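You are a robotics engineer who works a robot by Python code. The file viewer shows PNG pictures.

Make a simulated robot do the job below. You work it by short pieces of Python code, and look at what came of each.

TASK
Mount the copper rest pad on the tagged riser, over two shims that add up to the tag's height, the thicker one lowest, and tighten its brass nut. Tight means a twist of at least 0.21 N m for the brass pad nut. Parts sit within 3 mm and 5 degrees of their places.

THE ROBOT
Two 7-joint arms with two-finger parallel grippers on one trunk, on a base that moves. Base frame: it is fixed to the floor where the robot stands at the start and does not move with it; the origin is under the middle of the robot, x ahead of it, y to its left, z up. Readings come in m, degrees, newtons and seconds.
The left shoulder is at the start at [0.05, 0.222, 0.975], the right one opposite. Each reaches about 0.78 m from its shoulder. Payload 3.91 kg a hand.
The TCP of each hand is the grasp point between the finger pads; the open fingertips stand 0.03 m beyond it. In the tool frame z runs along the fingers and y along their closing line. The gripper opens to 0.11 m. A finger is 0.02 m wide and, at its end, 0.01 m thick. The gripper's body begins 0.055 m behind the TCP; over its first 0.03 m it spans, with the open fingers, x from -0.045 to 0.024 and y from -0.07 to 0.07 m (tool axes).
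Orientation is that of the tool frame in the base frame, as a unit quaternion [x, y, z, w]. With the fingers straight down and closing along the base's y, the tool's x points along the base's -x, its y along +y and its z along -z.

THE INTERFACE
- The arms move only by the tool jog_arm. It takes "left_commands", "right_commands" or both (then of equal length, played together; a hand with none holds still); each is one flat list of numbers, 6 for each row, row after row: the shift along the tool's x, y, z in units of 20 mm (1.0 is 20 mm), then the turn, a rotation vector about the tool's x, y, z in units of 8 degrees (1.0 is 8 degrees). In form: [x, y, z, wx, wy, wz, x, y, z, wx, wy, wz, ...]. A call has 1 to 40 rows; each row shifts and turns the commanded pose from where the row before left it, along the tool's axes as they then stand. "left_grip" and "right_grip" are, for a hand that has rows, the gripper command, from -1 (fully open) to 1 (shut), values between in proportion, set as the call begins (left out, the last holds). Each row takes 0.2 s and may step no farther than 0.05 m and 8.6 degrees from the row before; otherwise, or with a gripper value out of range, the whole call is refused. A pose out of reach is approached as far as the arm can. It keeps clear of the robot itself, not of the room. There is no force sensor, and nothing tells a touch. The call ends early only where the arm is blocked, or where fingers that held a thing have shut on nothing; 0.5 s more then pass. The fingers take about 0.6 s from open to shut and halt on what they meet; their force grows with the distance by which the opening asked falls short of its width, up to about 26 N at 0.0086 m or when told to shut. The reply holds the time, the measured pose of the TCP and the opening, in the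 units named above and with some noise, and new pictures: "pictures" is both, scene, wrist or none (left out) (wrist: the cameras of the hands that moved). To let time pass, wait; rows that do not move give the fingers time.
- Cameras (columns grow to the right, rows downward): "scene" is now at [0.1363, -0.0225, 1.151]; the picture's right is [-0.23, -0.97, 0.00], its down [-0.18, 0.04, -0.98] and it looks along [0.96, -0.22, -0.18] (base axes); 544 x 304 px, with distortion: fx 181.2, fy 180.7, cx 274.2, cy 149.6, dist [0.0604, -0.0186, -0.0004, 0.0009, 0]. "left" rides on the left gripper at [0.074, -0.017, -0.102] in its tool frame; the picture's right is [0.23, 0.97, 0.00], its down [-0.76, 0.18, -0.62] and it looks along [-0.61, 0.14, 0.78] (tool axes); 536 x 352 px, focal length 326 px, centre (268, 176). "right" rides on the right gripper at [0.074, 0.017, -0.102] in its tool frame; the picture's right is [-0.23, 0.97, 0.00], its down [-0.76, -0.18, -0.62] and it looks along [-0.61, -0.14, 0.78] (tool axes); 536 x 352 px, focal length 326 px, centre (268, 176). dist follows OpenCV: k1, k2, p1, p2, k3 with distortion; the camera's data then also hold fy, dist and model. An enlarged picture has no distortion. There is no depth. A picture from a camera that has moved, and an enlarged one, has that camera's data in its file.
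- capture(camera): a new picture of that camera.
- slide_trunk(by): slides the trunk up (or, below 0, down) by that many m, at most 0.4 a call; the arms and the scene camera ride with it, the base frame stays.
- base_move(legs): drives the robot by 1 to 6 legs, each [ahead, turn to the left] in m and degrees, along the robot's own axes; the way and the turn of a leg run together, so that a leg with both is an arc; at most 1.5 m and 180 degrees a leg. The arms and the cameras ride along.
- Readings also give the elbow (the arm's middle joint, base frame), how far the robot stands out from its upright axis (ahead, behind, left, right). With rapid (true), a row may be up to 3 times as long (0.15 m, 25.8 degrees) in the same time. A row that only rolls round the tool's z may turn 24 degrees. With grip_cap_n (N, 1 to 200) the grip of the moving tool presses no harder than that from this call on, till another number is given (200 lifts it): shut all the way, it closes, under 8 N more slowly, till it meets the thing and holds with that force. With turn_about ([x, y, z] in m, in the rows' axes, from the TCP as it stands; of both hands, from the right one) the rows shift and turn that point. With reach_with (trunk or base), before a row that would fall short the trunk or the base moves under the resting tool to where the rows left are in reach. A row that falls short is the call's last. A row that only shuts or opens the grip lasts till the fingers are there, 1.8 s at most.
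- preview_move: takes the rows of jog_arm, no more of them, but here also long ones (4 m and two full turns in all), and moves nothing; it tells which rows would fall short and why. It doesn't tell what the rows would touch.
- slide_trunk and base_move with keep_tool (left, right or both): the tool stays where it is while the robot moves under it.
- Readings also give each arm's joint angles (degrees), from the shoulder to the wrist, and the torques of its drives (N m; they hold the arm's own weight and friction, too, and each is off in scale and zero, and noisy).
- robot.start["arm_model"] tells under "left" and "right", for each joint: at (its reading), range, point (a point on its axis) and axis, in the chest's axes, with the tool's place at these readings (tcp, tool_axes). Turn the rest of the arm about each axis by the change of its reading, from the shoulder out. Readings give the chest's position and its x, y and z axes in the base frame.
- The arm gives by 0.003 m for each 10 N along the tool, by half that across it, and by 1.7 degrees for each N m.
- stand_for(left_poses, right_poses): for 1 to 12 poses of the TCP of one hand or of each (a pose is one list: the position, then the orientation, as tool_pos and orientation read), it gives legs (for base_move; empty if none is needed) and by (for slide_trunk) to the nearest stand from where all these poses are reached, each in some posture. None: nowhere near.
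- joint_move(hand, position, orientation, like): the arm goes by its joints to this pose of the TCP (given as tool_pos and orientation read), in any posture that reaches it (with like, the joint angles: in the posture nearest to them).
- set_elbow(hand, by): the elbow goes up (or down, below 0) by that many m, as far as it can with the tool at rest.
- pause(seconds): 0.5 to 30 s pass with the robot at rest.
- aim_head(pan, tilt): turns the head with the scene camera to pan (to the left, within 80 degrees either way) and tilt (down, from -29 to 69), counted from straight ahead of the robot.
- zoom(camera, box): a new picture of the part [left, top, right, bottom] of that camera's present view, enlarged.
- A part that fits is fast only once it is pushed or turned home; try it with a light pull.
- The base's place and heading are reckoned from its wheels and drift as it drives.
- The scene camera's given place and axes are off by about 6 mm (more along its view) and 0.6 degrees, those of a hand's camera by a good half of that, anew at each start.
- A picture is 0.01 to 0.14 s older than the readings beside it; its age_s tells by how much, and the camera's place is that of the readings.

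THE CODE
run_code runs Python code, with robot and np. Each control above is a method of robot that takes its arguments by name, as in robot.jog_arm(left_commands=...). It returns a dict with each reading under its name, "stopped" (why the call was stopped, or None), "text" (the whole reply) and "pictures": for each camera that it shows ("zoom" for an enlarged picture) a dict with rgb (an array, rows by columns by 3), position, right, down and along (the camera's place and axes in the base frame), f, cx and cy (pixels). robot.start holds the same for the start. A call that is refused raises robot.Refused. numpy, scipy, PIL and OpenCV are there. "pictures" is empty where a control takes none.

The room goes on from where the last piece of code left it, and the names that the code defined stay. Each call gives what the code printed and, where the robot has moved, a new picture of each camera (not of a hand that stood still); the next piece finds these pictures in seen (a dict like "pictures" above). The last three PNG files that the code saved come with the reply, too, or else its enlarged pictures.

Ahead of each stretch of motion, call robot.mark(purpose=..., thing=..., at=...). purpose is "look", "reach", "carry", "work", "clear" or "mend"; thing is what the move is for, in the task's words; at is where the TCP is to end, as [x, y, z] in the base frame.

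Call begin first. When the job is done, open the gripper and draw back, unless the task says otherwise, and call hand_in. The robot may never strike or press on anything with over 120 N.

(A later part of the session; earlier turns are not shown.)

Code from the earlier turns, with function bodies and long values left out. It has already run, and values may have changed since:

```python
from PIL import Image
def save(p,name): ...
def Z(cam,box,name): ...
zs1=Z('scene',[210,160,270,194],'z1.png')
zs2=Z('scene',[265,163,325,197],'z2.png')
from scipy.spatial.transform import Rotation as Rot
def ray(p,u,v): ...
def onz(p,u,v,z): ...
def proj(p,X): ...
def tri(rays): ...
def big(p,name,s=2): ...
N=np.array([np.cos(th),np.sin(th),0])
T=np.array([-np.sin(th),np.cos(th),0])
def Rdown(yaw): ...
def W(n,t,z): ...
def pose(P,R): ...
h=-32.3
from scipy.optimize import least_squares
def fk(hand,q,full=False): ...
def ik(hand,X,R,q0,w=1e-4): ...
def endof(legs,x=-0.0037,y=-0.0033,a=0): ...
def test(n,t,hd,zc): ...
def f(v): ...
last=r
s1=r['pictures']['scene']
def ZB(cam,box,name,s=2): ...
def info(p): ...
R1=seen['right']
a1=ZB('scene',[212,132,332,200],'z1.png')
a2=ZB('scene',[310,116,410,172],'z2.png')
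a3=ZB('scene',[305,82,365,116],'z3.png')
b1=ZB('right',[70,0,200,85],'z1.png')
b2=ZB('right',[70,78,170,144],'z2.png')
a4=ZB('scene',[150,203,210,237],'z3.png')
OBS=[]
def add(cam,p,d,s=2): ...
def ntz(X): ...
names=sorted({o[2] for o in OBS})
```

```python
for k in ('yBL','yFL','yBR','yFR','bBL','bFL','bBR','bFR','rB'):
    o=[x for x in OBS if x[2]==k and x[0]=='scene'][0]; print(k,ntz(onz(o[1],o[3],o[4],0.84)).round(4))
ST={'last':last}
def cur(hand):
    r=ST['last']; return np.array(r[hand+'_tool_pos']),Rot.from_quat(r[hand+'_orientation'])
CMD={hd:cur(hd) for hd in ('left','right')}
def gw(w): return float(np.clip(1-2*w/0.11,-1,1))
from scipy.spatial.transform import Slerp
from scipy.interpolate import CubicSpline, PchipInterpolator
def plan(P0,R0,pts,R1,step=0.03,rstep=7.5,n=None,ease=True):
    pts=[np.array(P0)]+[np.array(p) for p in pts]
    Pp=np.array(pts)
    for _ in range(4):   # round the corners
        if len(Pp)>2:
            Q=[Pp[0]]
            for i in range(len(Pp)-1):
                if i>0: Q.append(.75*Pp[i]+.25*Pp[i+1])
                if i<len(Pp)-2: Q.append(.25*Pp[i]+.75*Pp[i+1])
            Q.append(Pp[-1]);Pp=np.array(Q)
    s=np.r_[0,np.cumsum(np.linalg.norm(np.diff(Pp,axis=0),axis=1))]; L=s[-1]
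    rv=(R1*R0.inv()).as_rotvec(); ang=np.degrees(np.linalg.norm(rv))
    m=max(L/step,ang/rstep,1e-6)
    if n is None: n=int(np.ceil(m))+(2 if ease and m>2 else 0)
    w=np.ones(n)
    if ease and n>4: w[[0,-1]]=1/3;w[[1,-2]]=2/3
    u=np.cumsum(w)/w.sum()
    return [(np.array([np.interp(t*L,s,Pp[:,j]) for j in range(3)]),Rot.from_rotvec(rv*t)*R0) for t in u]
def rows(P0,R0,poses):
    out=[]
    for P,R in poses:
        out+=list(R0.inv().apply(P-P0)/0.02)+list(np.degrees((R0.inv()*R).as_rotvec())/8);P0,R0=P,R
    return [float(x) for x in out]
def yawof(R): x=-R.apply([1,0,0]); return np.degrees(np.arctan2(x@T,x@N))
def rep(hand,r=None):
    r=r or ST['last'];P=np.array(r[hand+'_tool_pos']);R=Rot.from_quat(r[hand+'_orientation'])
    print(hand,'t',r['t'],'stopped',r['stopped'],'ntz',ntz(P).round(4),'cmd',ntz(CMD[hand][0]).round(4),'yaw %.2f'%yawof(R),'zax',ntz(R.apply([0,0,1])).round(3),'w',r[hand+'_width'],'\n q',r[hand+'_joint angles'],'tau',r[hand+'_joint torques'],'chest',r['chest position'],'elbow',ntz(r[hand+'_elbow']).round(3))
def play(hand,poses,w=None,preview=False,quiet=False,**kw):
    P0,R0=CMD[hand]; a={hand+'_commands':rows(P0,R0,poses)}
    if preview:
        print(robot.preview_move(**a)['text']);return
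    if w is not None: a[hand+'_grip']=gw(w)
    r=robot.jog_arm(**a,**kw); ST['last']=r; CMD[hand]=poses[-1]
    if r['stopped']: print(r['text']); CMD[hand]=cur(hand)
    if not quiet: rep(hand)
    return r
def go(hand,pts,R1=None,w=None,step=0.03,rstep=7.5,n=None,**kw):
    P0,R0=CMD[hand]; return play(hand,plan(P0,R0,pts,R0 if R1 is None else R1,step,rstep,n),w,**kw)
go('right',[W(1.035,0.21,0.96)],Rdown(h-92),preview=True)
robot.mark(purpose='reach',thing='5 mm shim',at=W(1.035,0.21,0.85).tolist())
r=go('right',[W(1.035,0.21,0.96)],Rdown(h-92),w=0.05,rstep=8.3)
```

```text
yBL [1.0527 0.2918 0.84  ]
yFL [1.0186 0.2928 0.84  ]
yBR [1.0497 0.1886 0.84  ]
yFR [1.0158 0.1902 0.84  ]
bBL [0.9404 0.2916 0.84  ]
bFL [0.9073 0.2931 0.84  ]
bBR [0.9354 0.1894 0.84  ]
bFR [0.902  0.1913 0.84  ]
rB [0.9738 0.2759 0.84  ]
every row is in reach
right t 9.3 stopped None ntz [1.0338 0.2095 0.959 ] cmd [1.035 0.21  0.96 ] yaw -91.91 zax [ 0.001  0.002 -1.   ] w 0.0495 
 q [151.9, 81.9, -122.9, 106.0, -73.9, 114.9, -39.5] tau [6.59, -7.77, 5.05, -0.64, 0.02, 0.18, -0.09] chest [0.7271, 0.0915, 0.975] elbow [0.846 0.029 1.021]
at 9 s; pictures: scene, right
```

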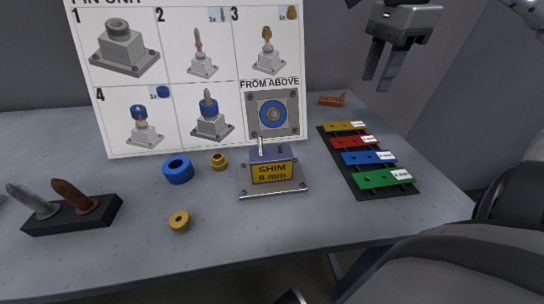

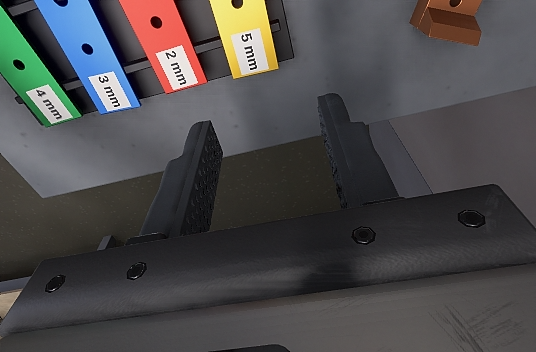

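```python
R2=seen['right'];S2=seen['scene'];st2=ST['last']
c1=ZB('right',[140,0,300,105],'z1.png');info(c1)
c2=ZB('right',[0,0,200,131],'z2.png');info(c2)
c3=ZB('right',[400,0,490,59],'z3.png');info(c3)
```

```text
{'position': [1.0407, -0.3243, 1.0605], 'right': [0.6765, -0.7365, 0.0006], 'down': [-0.5774, -0.5298, 0.6212], 'along': [-0.4571, -0.4206, -0.7837], 'f': 1090.3, 'cx': 428.8, 'cy': 589.6, 'age_s': 0.101} (352, 536, 3)
{'position': [1.0407, -0.3243, 1.0605], 'right': [0.6765, -0.7365, 0.0006], 'down': [-0.5774, -0.5298, 0.6212], 'along': [-0.4571, -0.4206, -0.7837], 'f': 872.2, 'cx': 718.2, 'cy': 471.7, 'age_s': 0.101} (352, 536, 3)
{'position': [1.0407, -0.3243, 1.0605], 'right': [0.6765, -0.7365, 0.0006], 'down': [-0.5774, -0.5298, 0.6212], 'along': [-0.4571, -0.4206, -0.7837], 'f': 1938.3, 'cx': -786.1, 'cy': 1048.2, 'age_s': 0.101} (352, 536, 3)
at 9 s; pictures: z1.png, z2.png, z3.png
```

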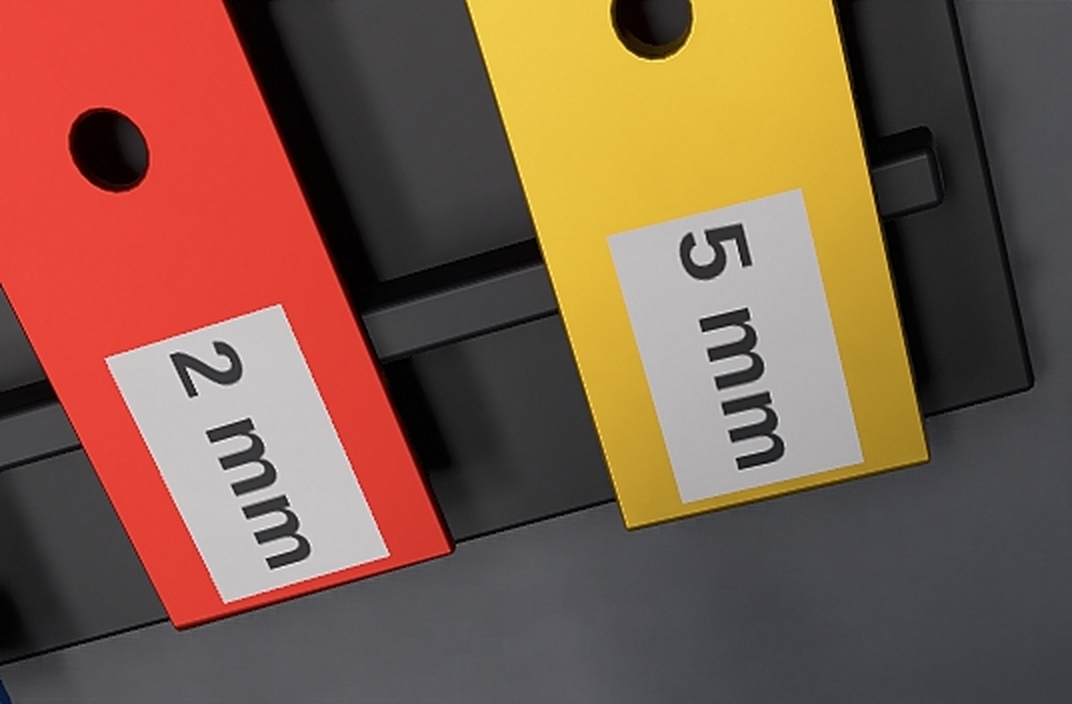

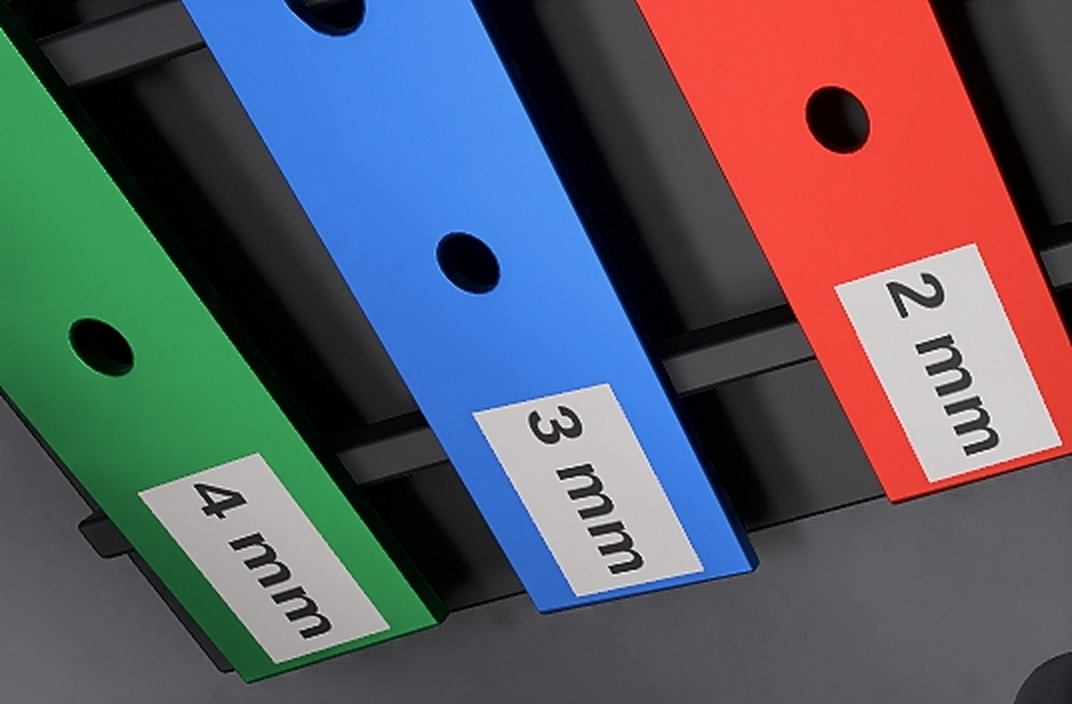

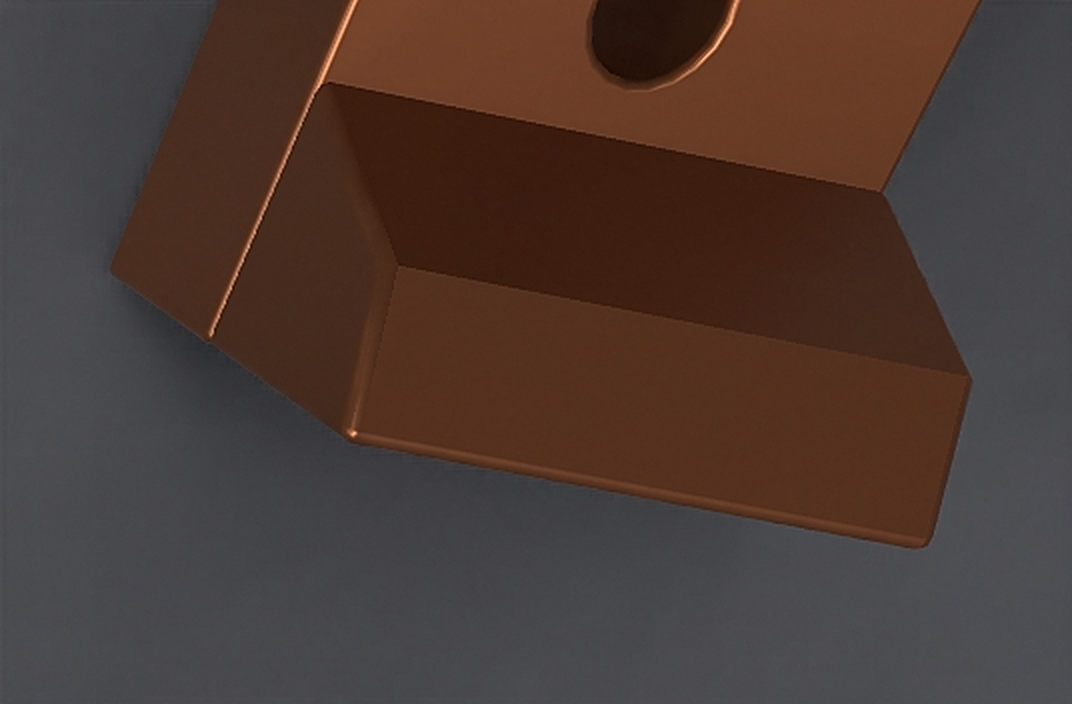

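```python
c4=ZB('right',[160,70,380,214],'z1.png');info(c4)
a5=ZB('scene',[335,40,435,96],'z2.png');info(a5)
a6=ZB('scene',[335,145,435,201],'z3.png');info(a6)
```

```text
{'position': [1.0407, -0.3243, 1.0605], 'right': [0.6765, -0.7365, 0.0006], 'down': [-0.5774, -0.5298, 0.6212], 'along': [-0.4571, -0.4206, -0.7837], 'f': 792.9, 'cx': 263.1, 'cy': 258.8, 'age_s': 0.101} (352, 536, 3)
{'position': [0.8317, 0.0283, 1.098], 'right': [-0.6561, -0.7546, -0.0002], 'down': [-0.5053, 0.4395, -0.7426], 'along': [0.5605, -0.4872, -0.6697], 'f': 1002.3, 'cx': -319.7, 'cy': 593.0, 'age_s': 0.075} (307, 544, 3)
{'position': [0.8317, 0.0283, 1.098], 'right': [-0.6561, -0.7546, -0.0002], 'down': [-0.5053, 0.4395, -0.7426], 'along': [0.5605, -0.4872, -0.6697], 'f': 1002.3, 'cx': -323.5, 'cy': 25.2, 'age_s': 0.075} (307, 544, 3)
at 9 s; pictures: z1.png, z2.png, z3.png
```

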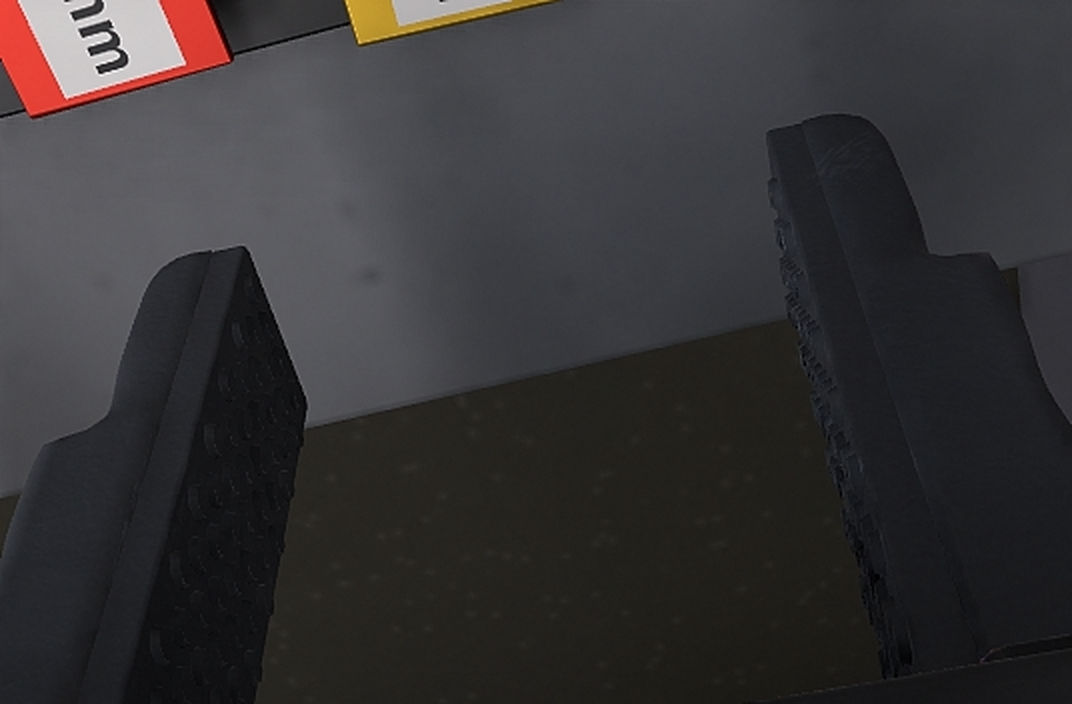

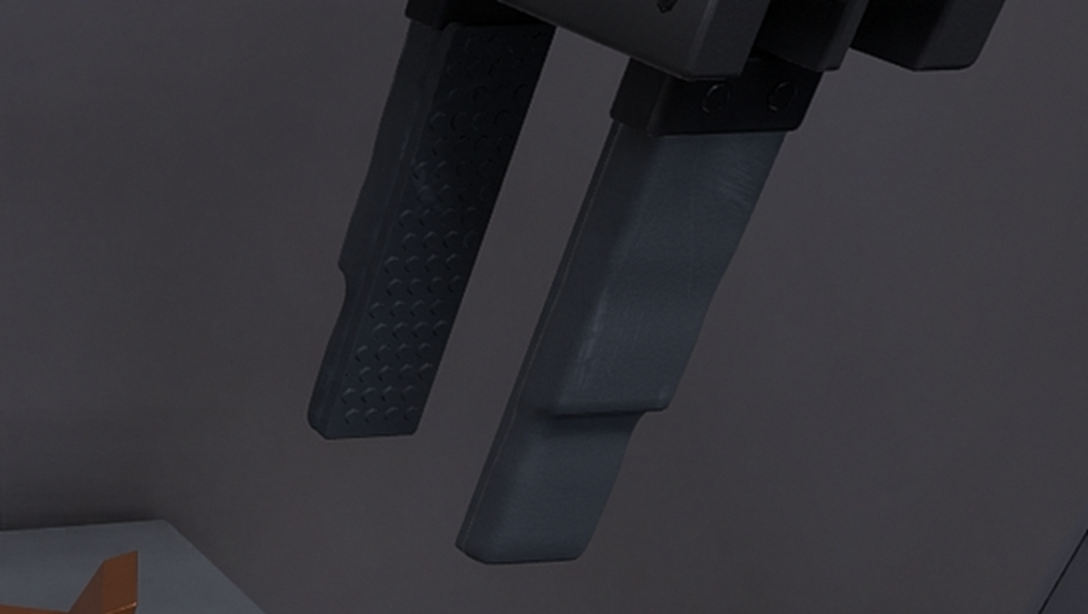

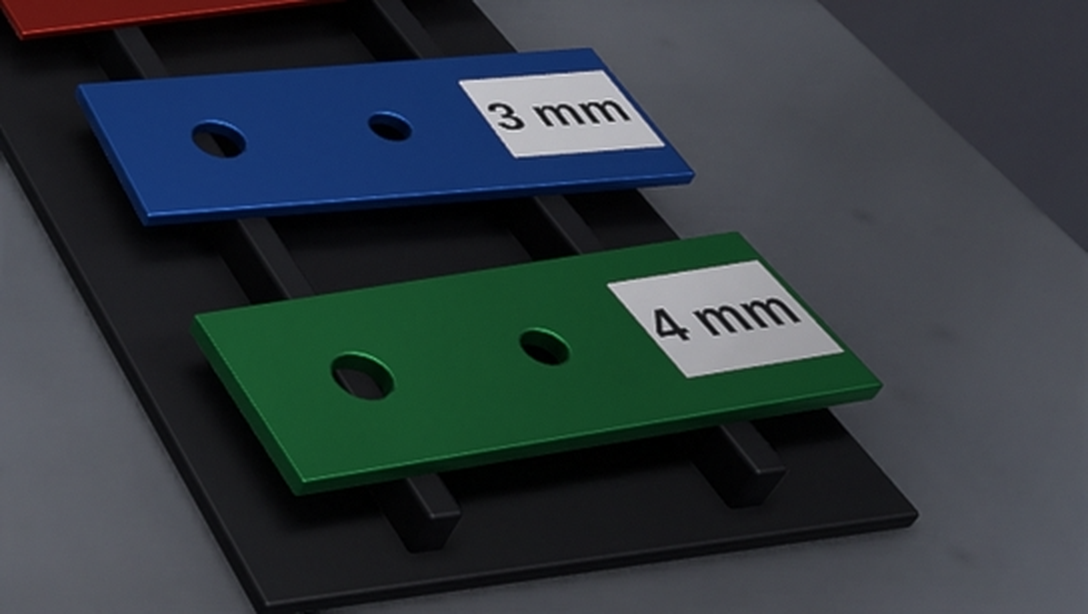

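```python
add('scene',a2,{'ylFL':(488,120),'ylFR':(611,110),'rlBL':(556,228),'rlBR':(680,214),'rlFL':(607,290),'rlFR':(735,273),'blBL':(720,400),'blBR':(865,389),'blFL':(777,475),'blFR':(926,464)})
add('scene',a6,{'glBL':(607,284),'glBR':(758,261),'glFL':(688,377),'glFR':(844,350),'gS':(545,346),'blBL':(459,82),'blBR':(606,70),'blFL':(515,157),'blFR':(665,146)})
add('right',c1,{'ylFL':(607,237),'ylBL':(801,189),'ylBR':(864,461),'ylFR':(682,503),'yS':(652,16),'yBR':(929,459),'yFR':(627,526),'rlFL':(105,359),'rlBL':(281,304),'rlBR':(390,555),'rlFR':(225,603),'rS':(109,149)})
add('right',c2,{'blFL':(472,413),'blBL':(608,384),'blBR':(704,571),'blFR':(577,596),'bS':(468,262),'bBR':(753,569),'bFR':(540,611),'glFL':(138,492),'glBL':(258,453),'glBR':(389,628),'glFR':(277,663),'gS':(101,347)})
add('right',c3,{'pFRb':(110,271),'pFRt':(210,338),'pfF':(352,436),'pfB':(928,545)})
FOBS=[]  # fingertip: cam,pic,hand,state,sx,sy,u,v
def addf(cam,p,hand,st,d,s=2):
    for (sx,sy),(u,v) in d.items(): FOBS.append((cam,p,hand,st,sx,sy,u/s,v/s))
addf('right',c4,'right',st2,{(1,-1):(245,246),(-1,-1):(307,405),(1,1):(767,131)})
addf('scene',a5,'right',st2,{(1,1):(326,438),(-1,1):(414,434),(1,-1):(456,545)})
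addf('right',b2,'right',last,{(1,-1):(874,587)})
def corr(p,c):
    A=np.array([p['right'],p['down'],p['along']]).T
    q=dict(p);q['position']=np.array(p['position'])+A@c[:3];B=A@Rot.from_rotvec(c[3:6]).as_matrix()
    q['right'],q['down'],q['along']=B.T;return q
CAL={c:np.zeros(6) for c in ('scene','right','left')};PT={};FP=np.array([0.009,0,0.03])
LEVEL=[['yB','yS','yBL','yBR','yFR','yFL','ylBL','ylBR','ylFL','ylFR',('rlBL',3),('rlBR',3),('rlFL',3),('rlFR',3),('rS',3),('blBL',2),('blBR',2),('blFL',2),('blFR',2),('bS',2),('bB',2),('bBL',2),('bFL',2),('bBR',2),('bFR',2),('glBL',1),('glBR',1),('glFL',1),('glFR',1),('gS',1)],['pB','pS','pFLt','pFRt','pBLt'],['pFLb','pFRb']]
def vkey(c,p): return (c,)+tuple(np.round(p['position'],4))
def BA(verbose=True):
    global FP
    cnt={}
    for c,p,k,u,v in OBS: cnt.setdefault(k,set()).add((c,)+tuple(np.round(np.array(p['position'])/0.01)))
    lev={(x if isinstance(x,str) else x[0]) for L in LEVEL for x in L}
    nm=[k for k in sorted(cnt) if len(cnt[k])>1 or k in lev];ix={k:i for i,k in enumerate(nm)}
    for k in nm:
        if k not in PT:
            os_=[o for o in OBS if o[2]==k]
            PT[k]=tri([ray(corr(p,CAL[c]),u,v) for c,p,_,u,v in os_])[0] if len(cnt[k])>1 else onz(os_[0][1],os_[0][3],os_[0][4],0.84)
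    vs=sorted({vkey(o[0],o[1]) for o in OBS+FOBS});vi={k:i for i,k in enumerate(vs)};cams=list(CAL)
    x0=np.r_[np.concatenate([CAL[c] for c in cams]),FP,np.zeros(6*len(vs)),np.concatenate([PT[k] for k in nm])]
    grp={}
    for o in OBS:
        if o[2] in ix: grp.setdefault(id(o[1]),[]).append(o)
    def f(x,lab=False):
        C={c:x[6*i:6*i+6] for i,c in enumerate(cams)};fp=x[18:21];V=x[21:21+6*len(vs)].reshape(-1,6);X=x[21+6*len(vs):].reshape(-1,3)
        res=[];L=[]
        for g in grp.values():
            c,p=g[0][:2];q=corr(p,C[c]+V[vi[vkey(c,p)]])
            e=(proj(q,X[[ix[o[2]] for o in g]])-np.array([o[3:5] for o in g]))/max(0.6,p['f']*0.0006);res.append(e.ravel());L+=[(c,o[2],np.round(ee,1)) for o,ee in zip(g,e)]
        for c,p,hd,st,sx,sy,u,v in FOBS:
            q=corr(p,C[c]+(V[vi[vkey(c,p)]] if c!=hd else 0));P=np.array(st[hd+'_tool_pos'])+Rot.from_quat(st[hd+'_orientation']).apply([sx*fp[0],sy*(st[hd+'_width']/2+fp[1]),fp[2]])
            e=(proj(q,P)[0]-[u,v])/p['f']*np.linalg.norm(P-q['position'])/0.0005;res.append(e);L.append((c,(sx,sy),np.round(e,1)))
        if lab: return L
        for Lv in LEVEL:
            z=np.array([X[ix[a]][2] if isinstance(a,str) else X[ix[a[0]]][2]+a[1]/1000 for a in Lv]);res.append((z-z.mean())/0.0003)
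        res.append(C['scene']/np.r_[.004,.004,.008,[np.radians(.45)]*3])
        for c in ('right','left'): res.append(C[c]/np.r_[.0022,.0022,.004,[np.radians(.25)]*3])
        res.append((fp-[.009,0,.03])/[.001,.0007,.001]);res.append((V/np.r_[[.0003]*3,[np.radians(.04)]*3]).ravel())
        return np.concatenate(res)
    s=least_squares(f,x0,x_scale=0.001,loss='soft_l1',f_scale=2);x=s.x
    for i,c in enumerate(cams): CAL[c]=x[6*i:6*i+6]
    FP=x[18:21]
    for k,X in zip(nm,x[21+6*len(vs):].reshape(-1,3)): PT[k]=X
    print('cost',s.cost,len(s.fun)-len(x),'FP',FP.round(4))
    for c in cams: print(c,(CAL[c][:3]*1000).round(1),np.degrees(CAL[c][3:]).round(2))
    for k,v in zip(vs,x[21:21+6*len(vs)].reshape(-1,6)): 
        if verbose: print(' view',k[0],(v[:3]*1000).round(1),np.degrees(v[3:]).round(2))
    print([l for l in f(x,True) if np.abs(l[2]).max()>2])
def show(*ks):
    for k in ks: print(k,ntz(PT[k]).round(4))
BA();show('yB','yS','yBL','yFL','yBR','yFR','bB','bS','bBL','bFL','bBR','bFR','pB','pS','pFLb','pFRb','pBLt','pFLt','pfF','pfB','rackBL')
```

```text
cost 29.90052799880025 107 FP [0.0097 0.0011 0.0302]
scene [-2.8 10.2  0.3] [ 0.32 -0.68  0.02]
right [-0.2  1.3 -9.4] [0.02 0.32 0.04]
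left [ 0. -0.  0.] [-0. -0. -0.]
 view right [-0.   0.   0.1] [-0.01 -0.04  0.05]
 view right [ 0.  -0.1 -0.2] [ 0.02  0.05 -0.04]
 view scene [-0.1  0.  -0. ] [-0.   -0.01 -0.01]
 view scene [0.1 0.  0. ] [0.   0.   0.01]
[]
yB [1.0265 0.2834 0.8379]
yS [1.0257 0.2511 0.8378]
yBL [1.0438 0.3031 0.8378]
yFL [1.0097 0.3043 0.8379]
yBR [1.041  0.2028 0.8377]
yFR [1.0074 0.2042 0.8377]
bB [0.917  0.2821 0.8359]
bS [0.9157 0.2501 0.8358]
bBL [0.9344 0.3015 0.8359]
bFL [0.9014 0.3028 0.8359]
bBR [0.9298 0.2012 0.8357]
bFR [0.8964 0.2033 0.8359]
pB [1.1751 0.2447 0.835 ]
pS [1.1617 0.2154 0.835 ]
pFLb [1.1678 0.2699 0.8194]
pFRb [1.1379 0.2043 0.8194]
pBLt [1.1979 0.2561 0.835 ]
pFLt [1.1677 0.2697 0.8349]
pfF [1.1385 0.2042 0.8544]
pfB [1.1686 0.1903 0.8545]
rackBL [1.0527 0.3123 0.8222]
at 9 s; pictures: none, as the robot has not moved
```

```python
def C(p,cam='scene'): return corr(p,CAL[cam])
def oz(p,u,v,z,cam='scene',s=2): return onz(C(p,cam),u/s,v/s,z)
def above(p,u,v,P,cam='scene',s=2):
    X,e=tri([ray(C(p,cam),u/s,v/s),(np.array(P),np.array([0,0,1.]))]);return X[2],round(2*e[0],4)
zt=0.8195
A=oz(a1,868,541,zt);zp,e=above(a1,869,511,A);print(ntz(A),zp,e)
B=oz(a1,369,477,zp);zr,e=above(a1,343,282,B);print(ntz(B),zr,e)
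B=oz(a1,726,434,zp);print(ntz(B),above(a1,739,239,B))
for k,uv in {'FL':(341,283),'FR':(740,240),'BL':(333,157),'BR':(702,117),'stud':(443,203),'dow':(618,184)}.items(): print(k,ntz(oz(a1,*uv,zr)).round(4))
print(above(a1,433,30,oz(a1,443,203,zr)),above(a1,618,101,oz(a1,618,184,zr)))
print('stud dia',np.linalg.norm(oz(a1,421,203,zr)-oz(a1,466,200,zr)),'dowel',np.linalg.norm(oz(a1,602,184,zr)-oz(a1,634,183,zr)))
print('holes',np.linalg.norm(oz(c1,611,20,.8378,'right')-oz(c1,693,12,.8378,'right')),np.linalg.norm(oz(b1,650,88,.8378,'right')-oz(b1,725,92,.8378,'right')),np.linalg.norm(oz(b2,599,444,.835,'right')-oz(b2,676,458,.835,'right')),np.linalg.norm(oz(b2,360,316,.835,'right')-oz(b2,423,330,.835,'right')))
for z in (0.835,0.84): print(ntz(oz(a4,516,285,z)))
print('board',ntz(oz(a1,863,66,zt)))
```

```text
[0.86226681 0.38795444 0.8195    ] 0.8289372001314693 0.0009
[0.88516057 0.48390446 0.8289372 ] 0.8841251228141794 0.0003
[0.88516198 0.41198547 0.8289372 ] (np.float64(0.8839350772989409), 0.0008)
FL [0.885  0.484  0.8841]
FR [0.8849 0.4127 0.8841]
BL [0.9185 0.4841 0.8841]
BR [0.9194 0.4125 0.8841]
stud [0.9027 0.4645 0.8841]
dow [0.9029 0.4319 0.8841]
(np.float64(0.9239218586860477), 0.0006) (np.float64(0.9041815808199736), 0.0003)
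stud dia 0.008286161814183707 dowel 0.005967919466065455
holes 0.007847789712436312 0.010093396593622997 0.009724138173092901 0.007660654066210524
[0.83566171 0.59401115 0.835     ]
[0.83265131 0.59162886 0.84      ]
board [1.00780787 0.34732882 0.8195    ]
at 9 s; pictures: none, as the robot has not moved
```

```python
print('rail',ntz(oz(c1,380,363,.833,'right')),ntz(oz(c1,362,316,.833,'right')),ntz(oz(c2,70,88,.833,'right')),'red back',ntz(oz(c1,453,549,.835,'right')),ntz(oz(c1,223,0,.835,'right')))
robot.mark(purpose='reach',thing='5 mm shim',at=W(1.0258,0.254,0.860).tolist())
r=go('right',[W(1.0262,0.254,0.915),W(1.0262,0.254,0.89),W(1.0262,0.254,0.8605)],Rdown(h-91.5),w=0.044,step=0.018)
```

```text
rail [0.98668576 0.22619185 0.833     ] [0.98675346 0.23119436 0.833     ] [0.87886987 0.28072206 0.833     ] red back [0.98716278 0.20567023 0.835     ] [0.98607666 0.26237408 0.835     ]
right t 11.6 stopped None ntz [1.0272 0.2536 0.8598] cmd [1.0262 0.254  0.8605] yaw -91.39 zax [ 0.  0. -1.] w 0.0435 
 q [139.1, 83.6, -126.9, 117.5, -80.1, 98.4, -32.4] tau [7.0, -5.47, 5.25, -0.47, 0.04, 0.06, -0.07] chest [0.7272, 0.0916, 0.975] elbow [0.849 0.026 1.005]
at 12 s; pictures: scene, right
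```

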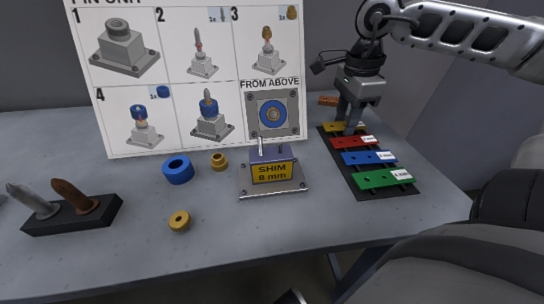

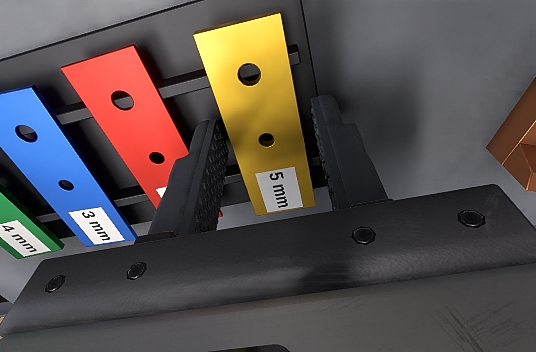

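```python
st3=ST['last']
from PIL import ImageDraw
def ov(p,cam,name,pts,s=2,circ=()):
    im=Image.fromarray(p['rgb']); im=im.resize((im.width*s,im.height*s),Image.LANCZOS); d=ImageDraw.Draw(im);q=C(p,cam)
    for k,X in pts.items():
        u,v=proj(q,X)[0]*s
        if 0<u<im.width and 0<v<im.height:
            d.line([u-4,v,u+4,v],fill=(0,255,255));d.line([u,v-4,u,v+4],fill=(0,255,255));print(k,(round(u),round(v)),end='; ')
    for X,rad in circ:
        a=np.linspace(0,2*np.pi,60);uv=proj(q,np.array(X)+rad*np.c_[np.cos(a),np.sin(a),0*a])*s;d.line([tuple(x) for x in uv],fill=(0,255,0))
    print();im.save(name)
d1=ZB('right',[100,0,440,223],'z1.png');ov(d1,'right','z1.png',PT)
d2=ZB('right',[0,40,330,257],'z2.png');ov(d2,'right','z2.png',PT)
a7=ZB('scene',[315,106,385,146],'z3.png')
```

```text
blBL (2, 647); rS (178, 494); rlBL (283, 567); rlBR (345, 680); rlFL (174, 591); rlFR (245, 700); yB (465, 236); yBL (559, 40); yBR (675, 646); yFL (283, 107); yFR (489, 675); yS (522, 439); ylBL (608, 522); ylBR (635, 647); ylFL (486, 544); ylFR (524, 665); 
bB (84, 300); bBL (94, 148); bBR (440, 641); bFR (277, 664); bS (213, 465); blBL (326, 536); blBR (402, 642); blFL (220, 553); blFR (305, 655); glBL (54, 577); glBR (162, 675); glFR (77, 694); rS (507, 378); rlBL (615, 453); rlBR (679, 569); rlFL (504, 478); rlFR (577, 591); yB (803, 113); yBR (1018, 535); yFR (828, 564); yS (861, 322); ylBL (950, 407); ylBR (978, 536); ylFL (825, 429); ylFR (863, 554);
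at 12 s; pictures: z1.png, z2.png, z3.png
```

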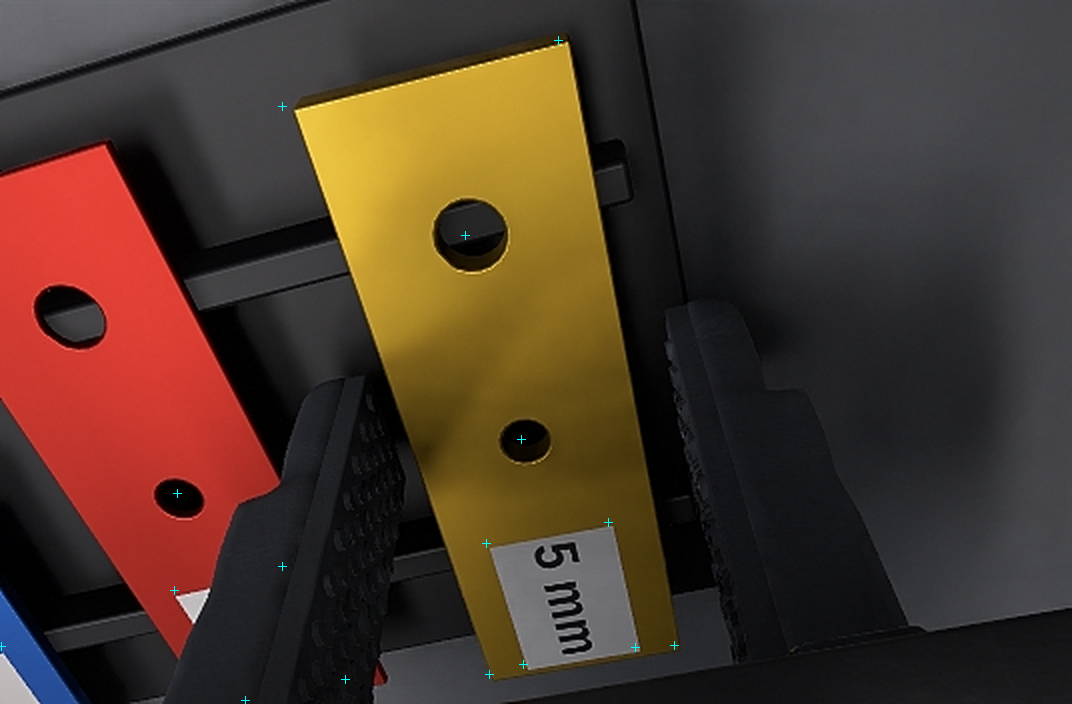

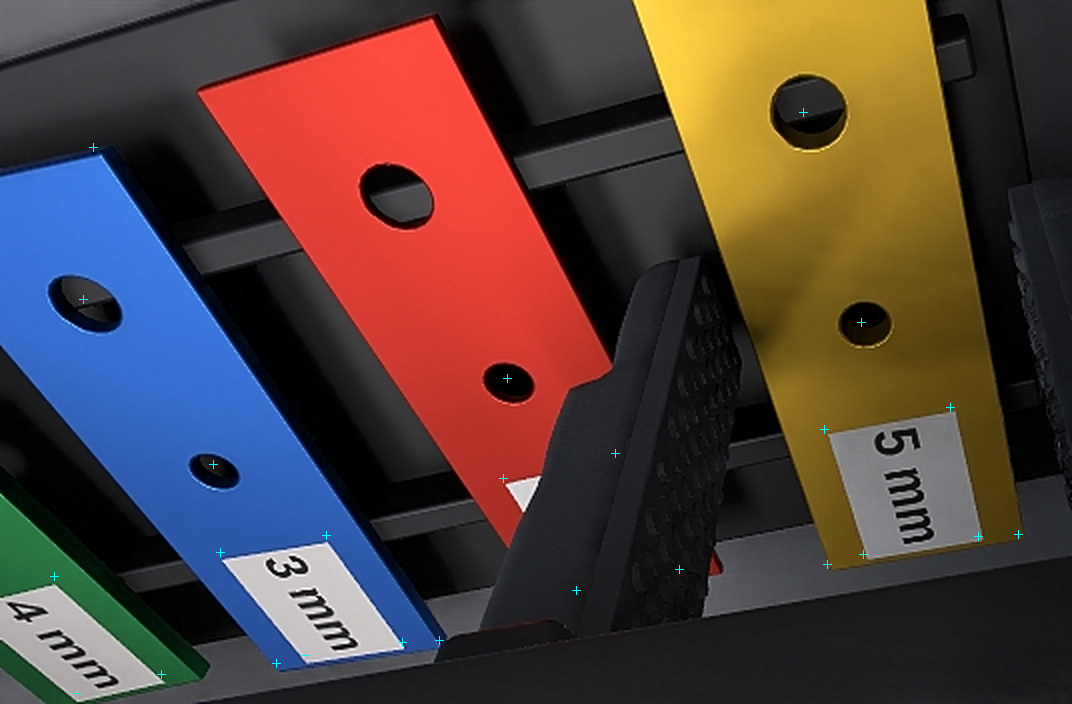

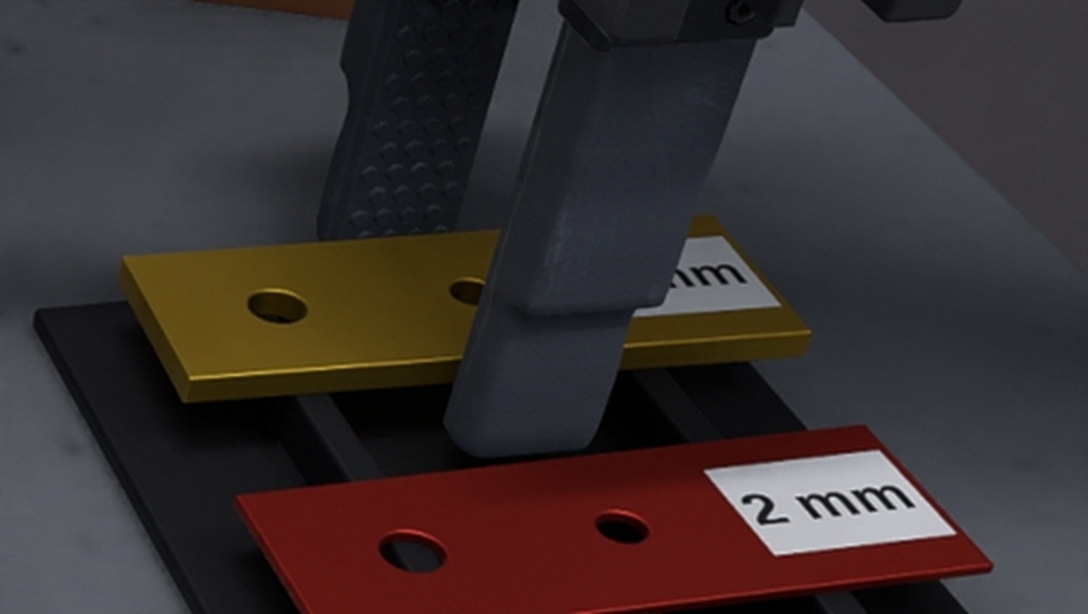

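```python
add('right',d1,{'yB':(471,235),'yS':(525,441),'yBL':(569,43),'yFL':(295,110),'ylBL':(613,526),'ylFL':(491,548),'ylFR':(528,670),'ylBR':(640,653)})
add('right',d2,{'rB':(397,196),'rS':(509,383),'bB':(86,304),'bS':(214,471),'bBL':(100,154),'blBL':(329,543),'blFL':(222,560),'blFR':(307,662),'blBR':(405,649),'glBL':(55,584),'glBR':(164,683),'rlFL':(506,484)})
addf('right',d1,'right',st3,{(1,-1):(366,376),(-1,-1):(408,477),(1,1):(666,311)})
addf('scene',a7,'right',st3,{(1,-1):(443,426)})
BA();show('yB','yS','bB','bS','pB','pS','pFLb')
robot.mark(purpose='reach',thing='5 mm shim',at=CMD['right'][0].tolist())
r=play('right',[CMD['right']],w=0.0)
if 0.028<r['right_width']<0.036:
    robot.mark(purpose='carry',thing='5 mm shim',at=W(0.9025,0.434,0.915).tolist())
    r=go('right',[W(1.0262,0.254,0.90),W(1.01,0.28,0.975),W(0.975,0.41,0.98),W(0.94,0.434,0.975)],Rdown(h-90),step=0.025)
```

```text
cost 47.16176300335259 154 FP [0.0096 0.001  0.0301]
scene [-1.2  8.7  1.7] [ 0.26 -0.8   0.06]
right [-0.7  1.2 -8.3] [0.13 0.4  0.03]
left [ 0. -0.  0.] [0. 0. 0.]
 view right [-0.3  0.2  0.2] [-0.03 -0.08  0.04]
 view right [ 0.1 -0.  -0.5] [ 0.01  0.08 -0.11]
 view right [-0.4 -0.1  0.2] [ 0.02 -0.01  0.03]
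 view scene [-0.   0.1 -0. ] [-0. -0.  0.]
 view scene [-0.1 -0.1  0. ] [ 0.02 -0.01 -0.01]
 view scene [0.1 0.1 0. ] [-0.01  0.01  0.  ]
[('right', (1, -1), array([0.4, 2.5]))]
yB [1.0266 0.2835 0.8384]
yS [1.0256 0.2512 0.8382]
bB [0.9178 0.2818 0.8363]
bS [0.9163 0.25   0.8364]
pB [1.1745 0.245  0.8354]
pS [1.1612 0.2158 0.8354]
pFLb [1.1672 0.2701 0.8198]
right t 12.1 stopped None ntz [1.0272 0.2537 0.8596] cmd [1.0262 0.254  0.8605] yaw -91.39 zax [ 0.  0. -1.] w 0.0333 
 q [139.1, 83.7, -126.9, 117.6, -80.1, 98.4, -32.3] tau [6.86, -5.47, 5.17, -0.66, 0.14, 0.14, -0.1] chest [0.7272, 0.0916, 0.975] elbow [0.849 0.026 1.005]
right t 15.3 stopped None ntz [0.9398 0.4317 0.9745] cmd [0.94  0.434 0.975] yaw -90.06 zax [-0.004  0.    -1.   ] w 0.0335 
 q [141.6, 47.3, -111.0, 116.3, -51.8, 92.7, -3.2] tau [9.22, -2.24, 4.46, -3.09, 0.17, 0.05, -0.11] chest [0.7271, 0.0915, 0.9749] elbow [0.908 0.146 1.14 ]
at 15 s; pictures: scene, right
```

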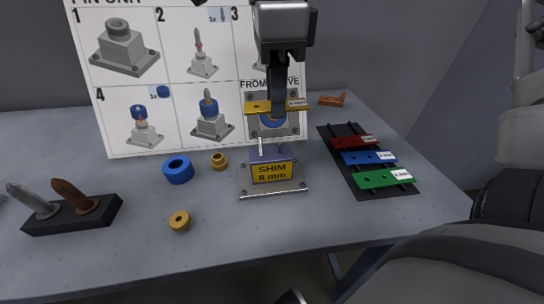

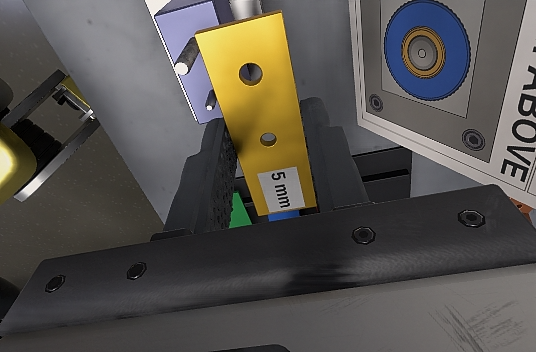

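```python
def fresh(cam='scene'):
    r=robot.capture(camera=cam); return r
r=fresh(); print(r.keys()); 
if 'right_tool_pos' in r: rep('right',r)
st4=r if 'right_tool_pos' in r else ST['last']
e1=ZB('right',[110,0,350,158],'z1.png');info(e1)
e2=ZB('scene',[225,85,325,141],'z2.png');info(e2)
e3=ZB('scene',[235,130,305,170],'z3.png')
```

```text
dict_keys(['stopped', 'text', 'taken', 'pictures'])
{'position': [1.0804, -0.0823, 1.0751], 'right': [0.7, -0.7142, -0.0025], 'down': [-0.5572, -0.5484, 0.6235], 'along': [-0.4467, -0.4351, -0.7817], 'f': 725.1, 'cx': 352.7, 'cy': 392.1, 'age_s': 0.075} (352, 536, 3)
{'position': [0.8317, 0.0284, 1.0979], 'right': [-0.6561, -0.7546, -0.0001], 'down': [-0.5053, 0.4395, -0.7426], 'along': [0.5605, -0.4872, -0.6697], 'f': 990.3, 'cx': 268.0, 'cy': 352.5, 'age_s': 0.081} (307, 544, 3)
at 15 s; pictures: z1.png, z2.png, z3.png
```

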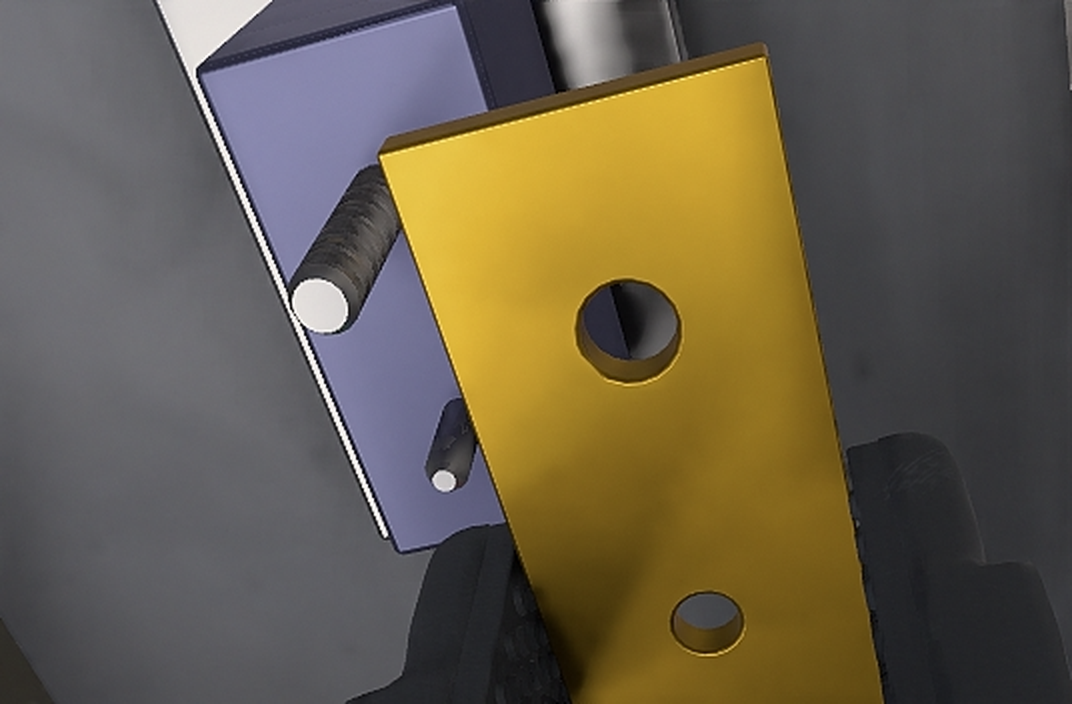

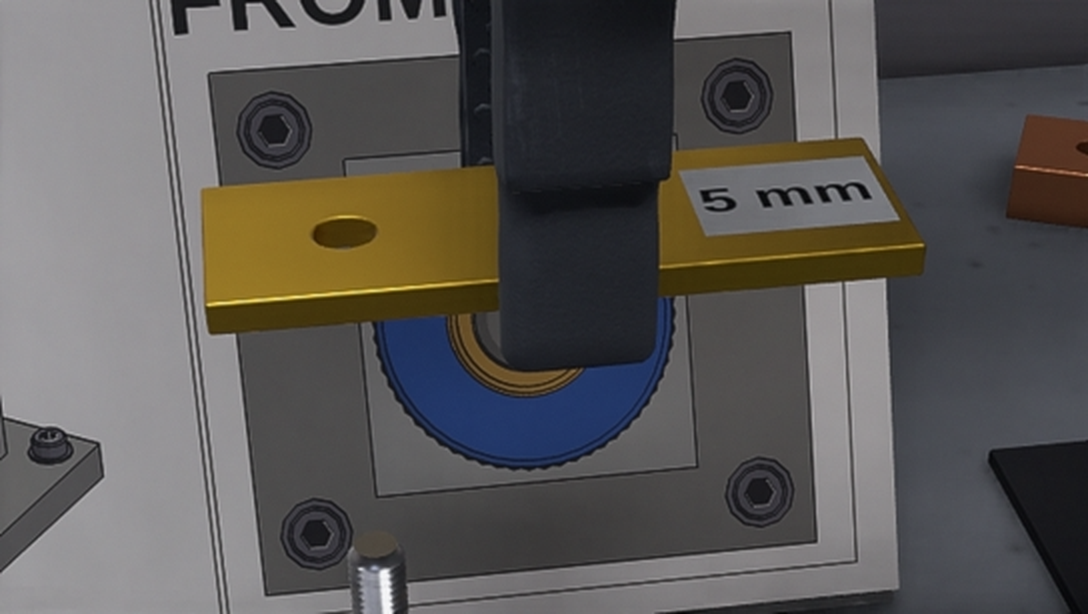

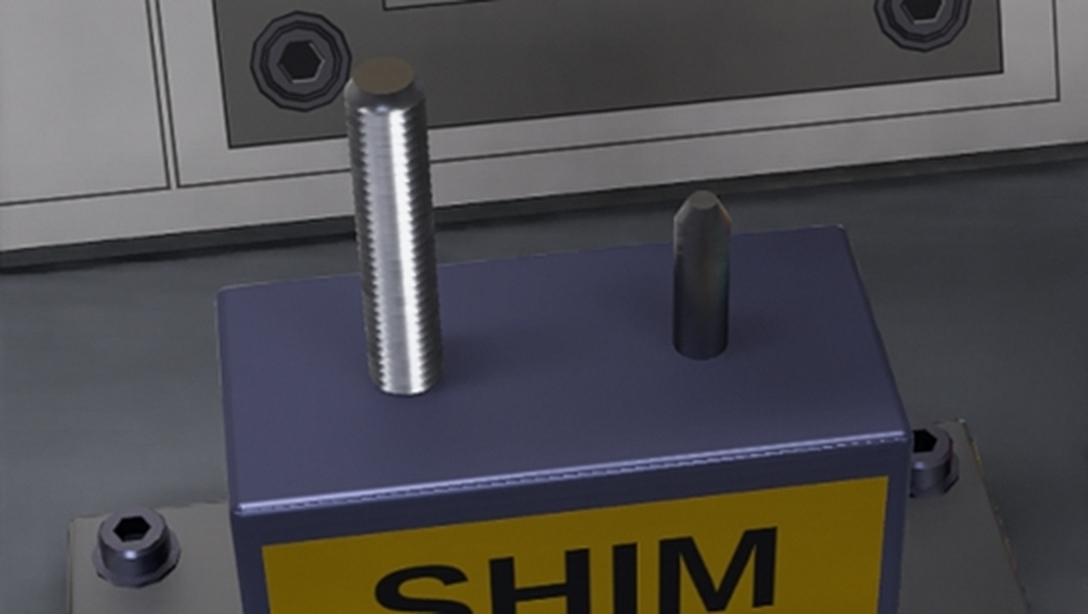

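```python
add('right',e1,{'studT':(320,305),'dowT':(444,480.5),'rFL':(199,73),'rBL':(456,5),'rFR':(399,552),'hB':(629,332),'hFL':(380,156),'hBL':(768,56),'hS':(707,623)})
add('scene',e2,{'hB':(344.5,232),'hFL':(207,305),'hBL':(202,188),'studT':(376,544)})
add('scene',e3,{'studT':(383.5,75),'dowT':(703,199)})
LEVEL.append(['hB','hS','hFL','hBL']);LEVEL.append(['rFL','rBL','rFR','rBR'])
BA();show('studT','dowT','rFL','rBL','rFR','rBR','hB','hS','hFL','hBL')
def intool(hand,X,st=None):
    st=st or ST['last'];return Rot.from_quat(st[hand+'_orientation']).inv().apply(X-np.array(st[hand+'_tool_pos']))
for k in ('hB','hS','hFL','hBL'): print(k,intool('right',PT[k]).round(4))
```

```text
cost 57.22273489750136 174 FP [0.0096 0.0011 0.0301]
scene [-3.5  9.9  1.4] [ 0.33 -0.56  0.01]
right [-0.5  1.2 -8.7] [0.06 0.33 0.13]
left [ 0. -0.  0.] [0. 0. 0.]
 view right [-0.1  0.2  0.1] [-0.04 -0.08  0.04]
 view right [ 0.1 -0.1 -0.5] [ 0.01  0.06 -0.09]
 view right [-0.4 -0.4  0.3] [ 0.04 -0.01  0.05]
 view right [ 0.1  0.5 -0. ] [-0.02  0.01 -0.01]
 view scene [-0.  0. -0.] [-0. -0.  0.]
 view scene [-0.1  0.2  0.1] [-0.01 -0.01  0.  ]
 view scene [-0.  -0.2 -0. ] [ 0.03 -0.   -0.01]
 view scene [ 0.1  0.1 -0. ] [-0.01  0.01  0.01]
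[('right', (1, -1), array([0.4, 2.5]))]
studT [0.9033 0.4642 0.9237]
dowT [0.9035 0.432  0.9038]
rFL [0.8862 0.4835 0.8832]
rBL [0.9202 0.4835 0.8831]
rFR [0.8863 0.4128 0.8831]
rBR [0.9209 0.4121 0.8831]
hB [0.9398 0.4639 0.952 ]
hS [0.9396 0.4314 0.9519]
hFL [0.923  0.4837 0.9518]
hBL [0.957  0.4837 0.9518]
hB [0.0322 0.     0.0225]
hS [-0.0003 -0.0001  0.0226]
hFL [ 0.052  -0.0168  0.0228]
hBL [0.052  0.0172 0.0226]
at 15 s; pictures: none, as the robot has not moved
```

```python
def camA(p): return np.array([p['right'],p['down'],p['along']]).T
MT={}
for hd in ('left','right'):
    p=robot.start['pictures'][hd];Rt=Rot.from_quat(robot.start[hd+'_orientation'])
    MT[hd]=(Rt.inv().apply(np.array(p['position'])-robot.start[hd+'_tool_pos']),Rt.inv()*Rot.from_matrix(camA(p)));print(MT[hd][0],MT[hd][1].as_matrix().round(4))
def toolfrom(p,hd):
    R=Rot.from_matrix(camA(p))*MT[hd][1].inv();return np.array(p['position'])-R.apply(MT[hd][0]),R
def intool(p,hd,X): P,R=toolfrom(p,hd);return R.inv().apply(X-P)
HOLD={k:intool(e1,'right',PT[k]) for k in ('hB','hS','hFL','hBL')};print(HOLD,ntz(toolfrom(e1,'right')[0]))
r=go('right',[W(0.9035,0.4343,0.968),W(0.9035,0.4343,0.954)],Rdown(h-89.8),step=0.012)
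def held(p,hd,k): P,R=toolfrom(p,hd);return P+R.apply(HOLD[k])
f1=ZB('right',[180,0,340,160],'z1.png');ov(f1,'right','z1.png',{},circ=[(PT['studT'],0.003)])
print([ntz(held(f1,'right',k)).round(4) for k in HOLD])
f2=ZB('scene',[230,115,320,166],'z2.png');ov(f2,'scene','z2.png',{k:held(f1,'right',k) for k in HOLD})
```

```text
[ 0.07343205 -0.01595317 -0.1004    ] [[ 2.249e-01 -7.624e-01 -6.067e-01]
 [ 9.744e-01  1.762e-01  1.397e-01]
 [ 4.000e-04 -6.226e-01  7.825e-01]]
[ 0.0738      0.01789836 -0.0991644 ] [[-0.2273 -0.7612 -0.6074]
 [ 0.9738 -0.1764 -0.1433]
 [ 0.002  -0.6241  0.7814]]
{'hB': array([0.02979905, 0.00065373, 0.02389533]), 'hS': array([-0.00270017,  0.00055228,  0.02399953]), 'hFL': array([ 0.04955486, -0.01622752,  0.02411601]), 'hBL': array([0.0496984 , 0.01779399, 0.02409273])} [0.9390856  0.43407043 0.97588436]
right t 16.8 stopped None ntz [0.9041 0.4342 0.9547] cmd [0.9035 0.4343 0.954 ] yaw -89.45 zax [-0.003 -0.001 -1.   ] w 0.0335 
 q [141.6, 47.8, -109.6, 124.7, -51.1, 88.8, 3.3] tau [7.97, -1.2, 3.79, -3.13, -0.01, 0.04, -0.14] chest [0.7272, 0.0916, 0.9749] elbow [0.905 0.144 1.141]

[array([0.9023, 0.4638, 0.9324]), array([0.9025, 0.4313, 0.9323]), array([0.8853, 0.4834, 0.9321]), array([0.9193, 0.4838, 0.9321])]
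hB (358, 190); hS (618, 166); hFL (202, 292); hBL (190, 128);
at 17 s; pictures: scene, right, z1.png, z2.png
```

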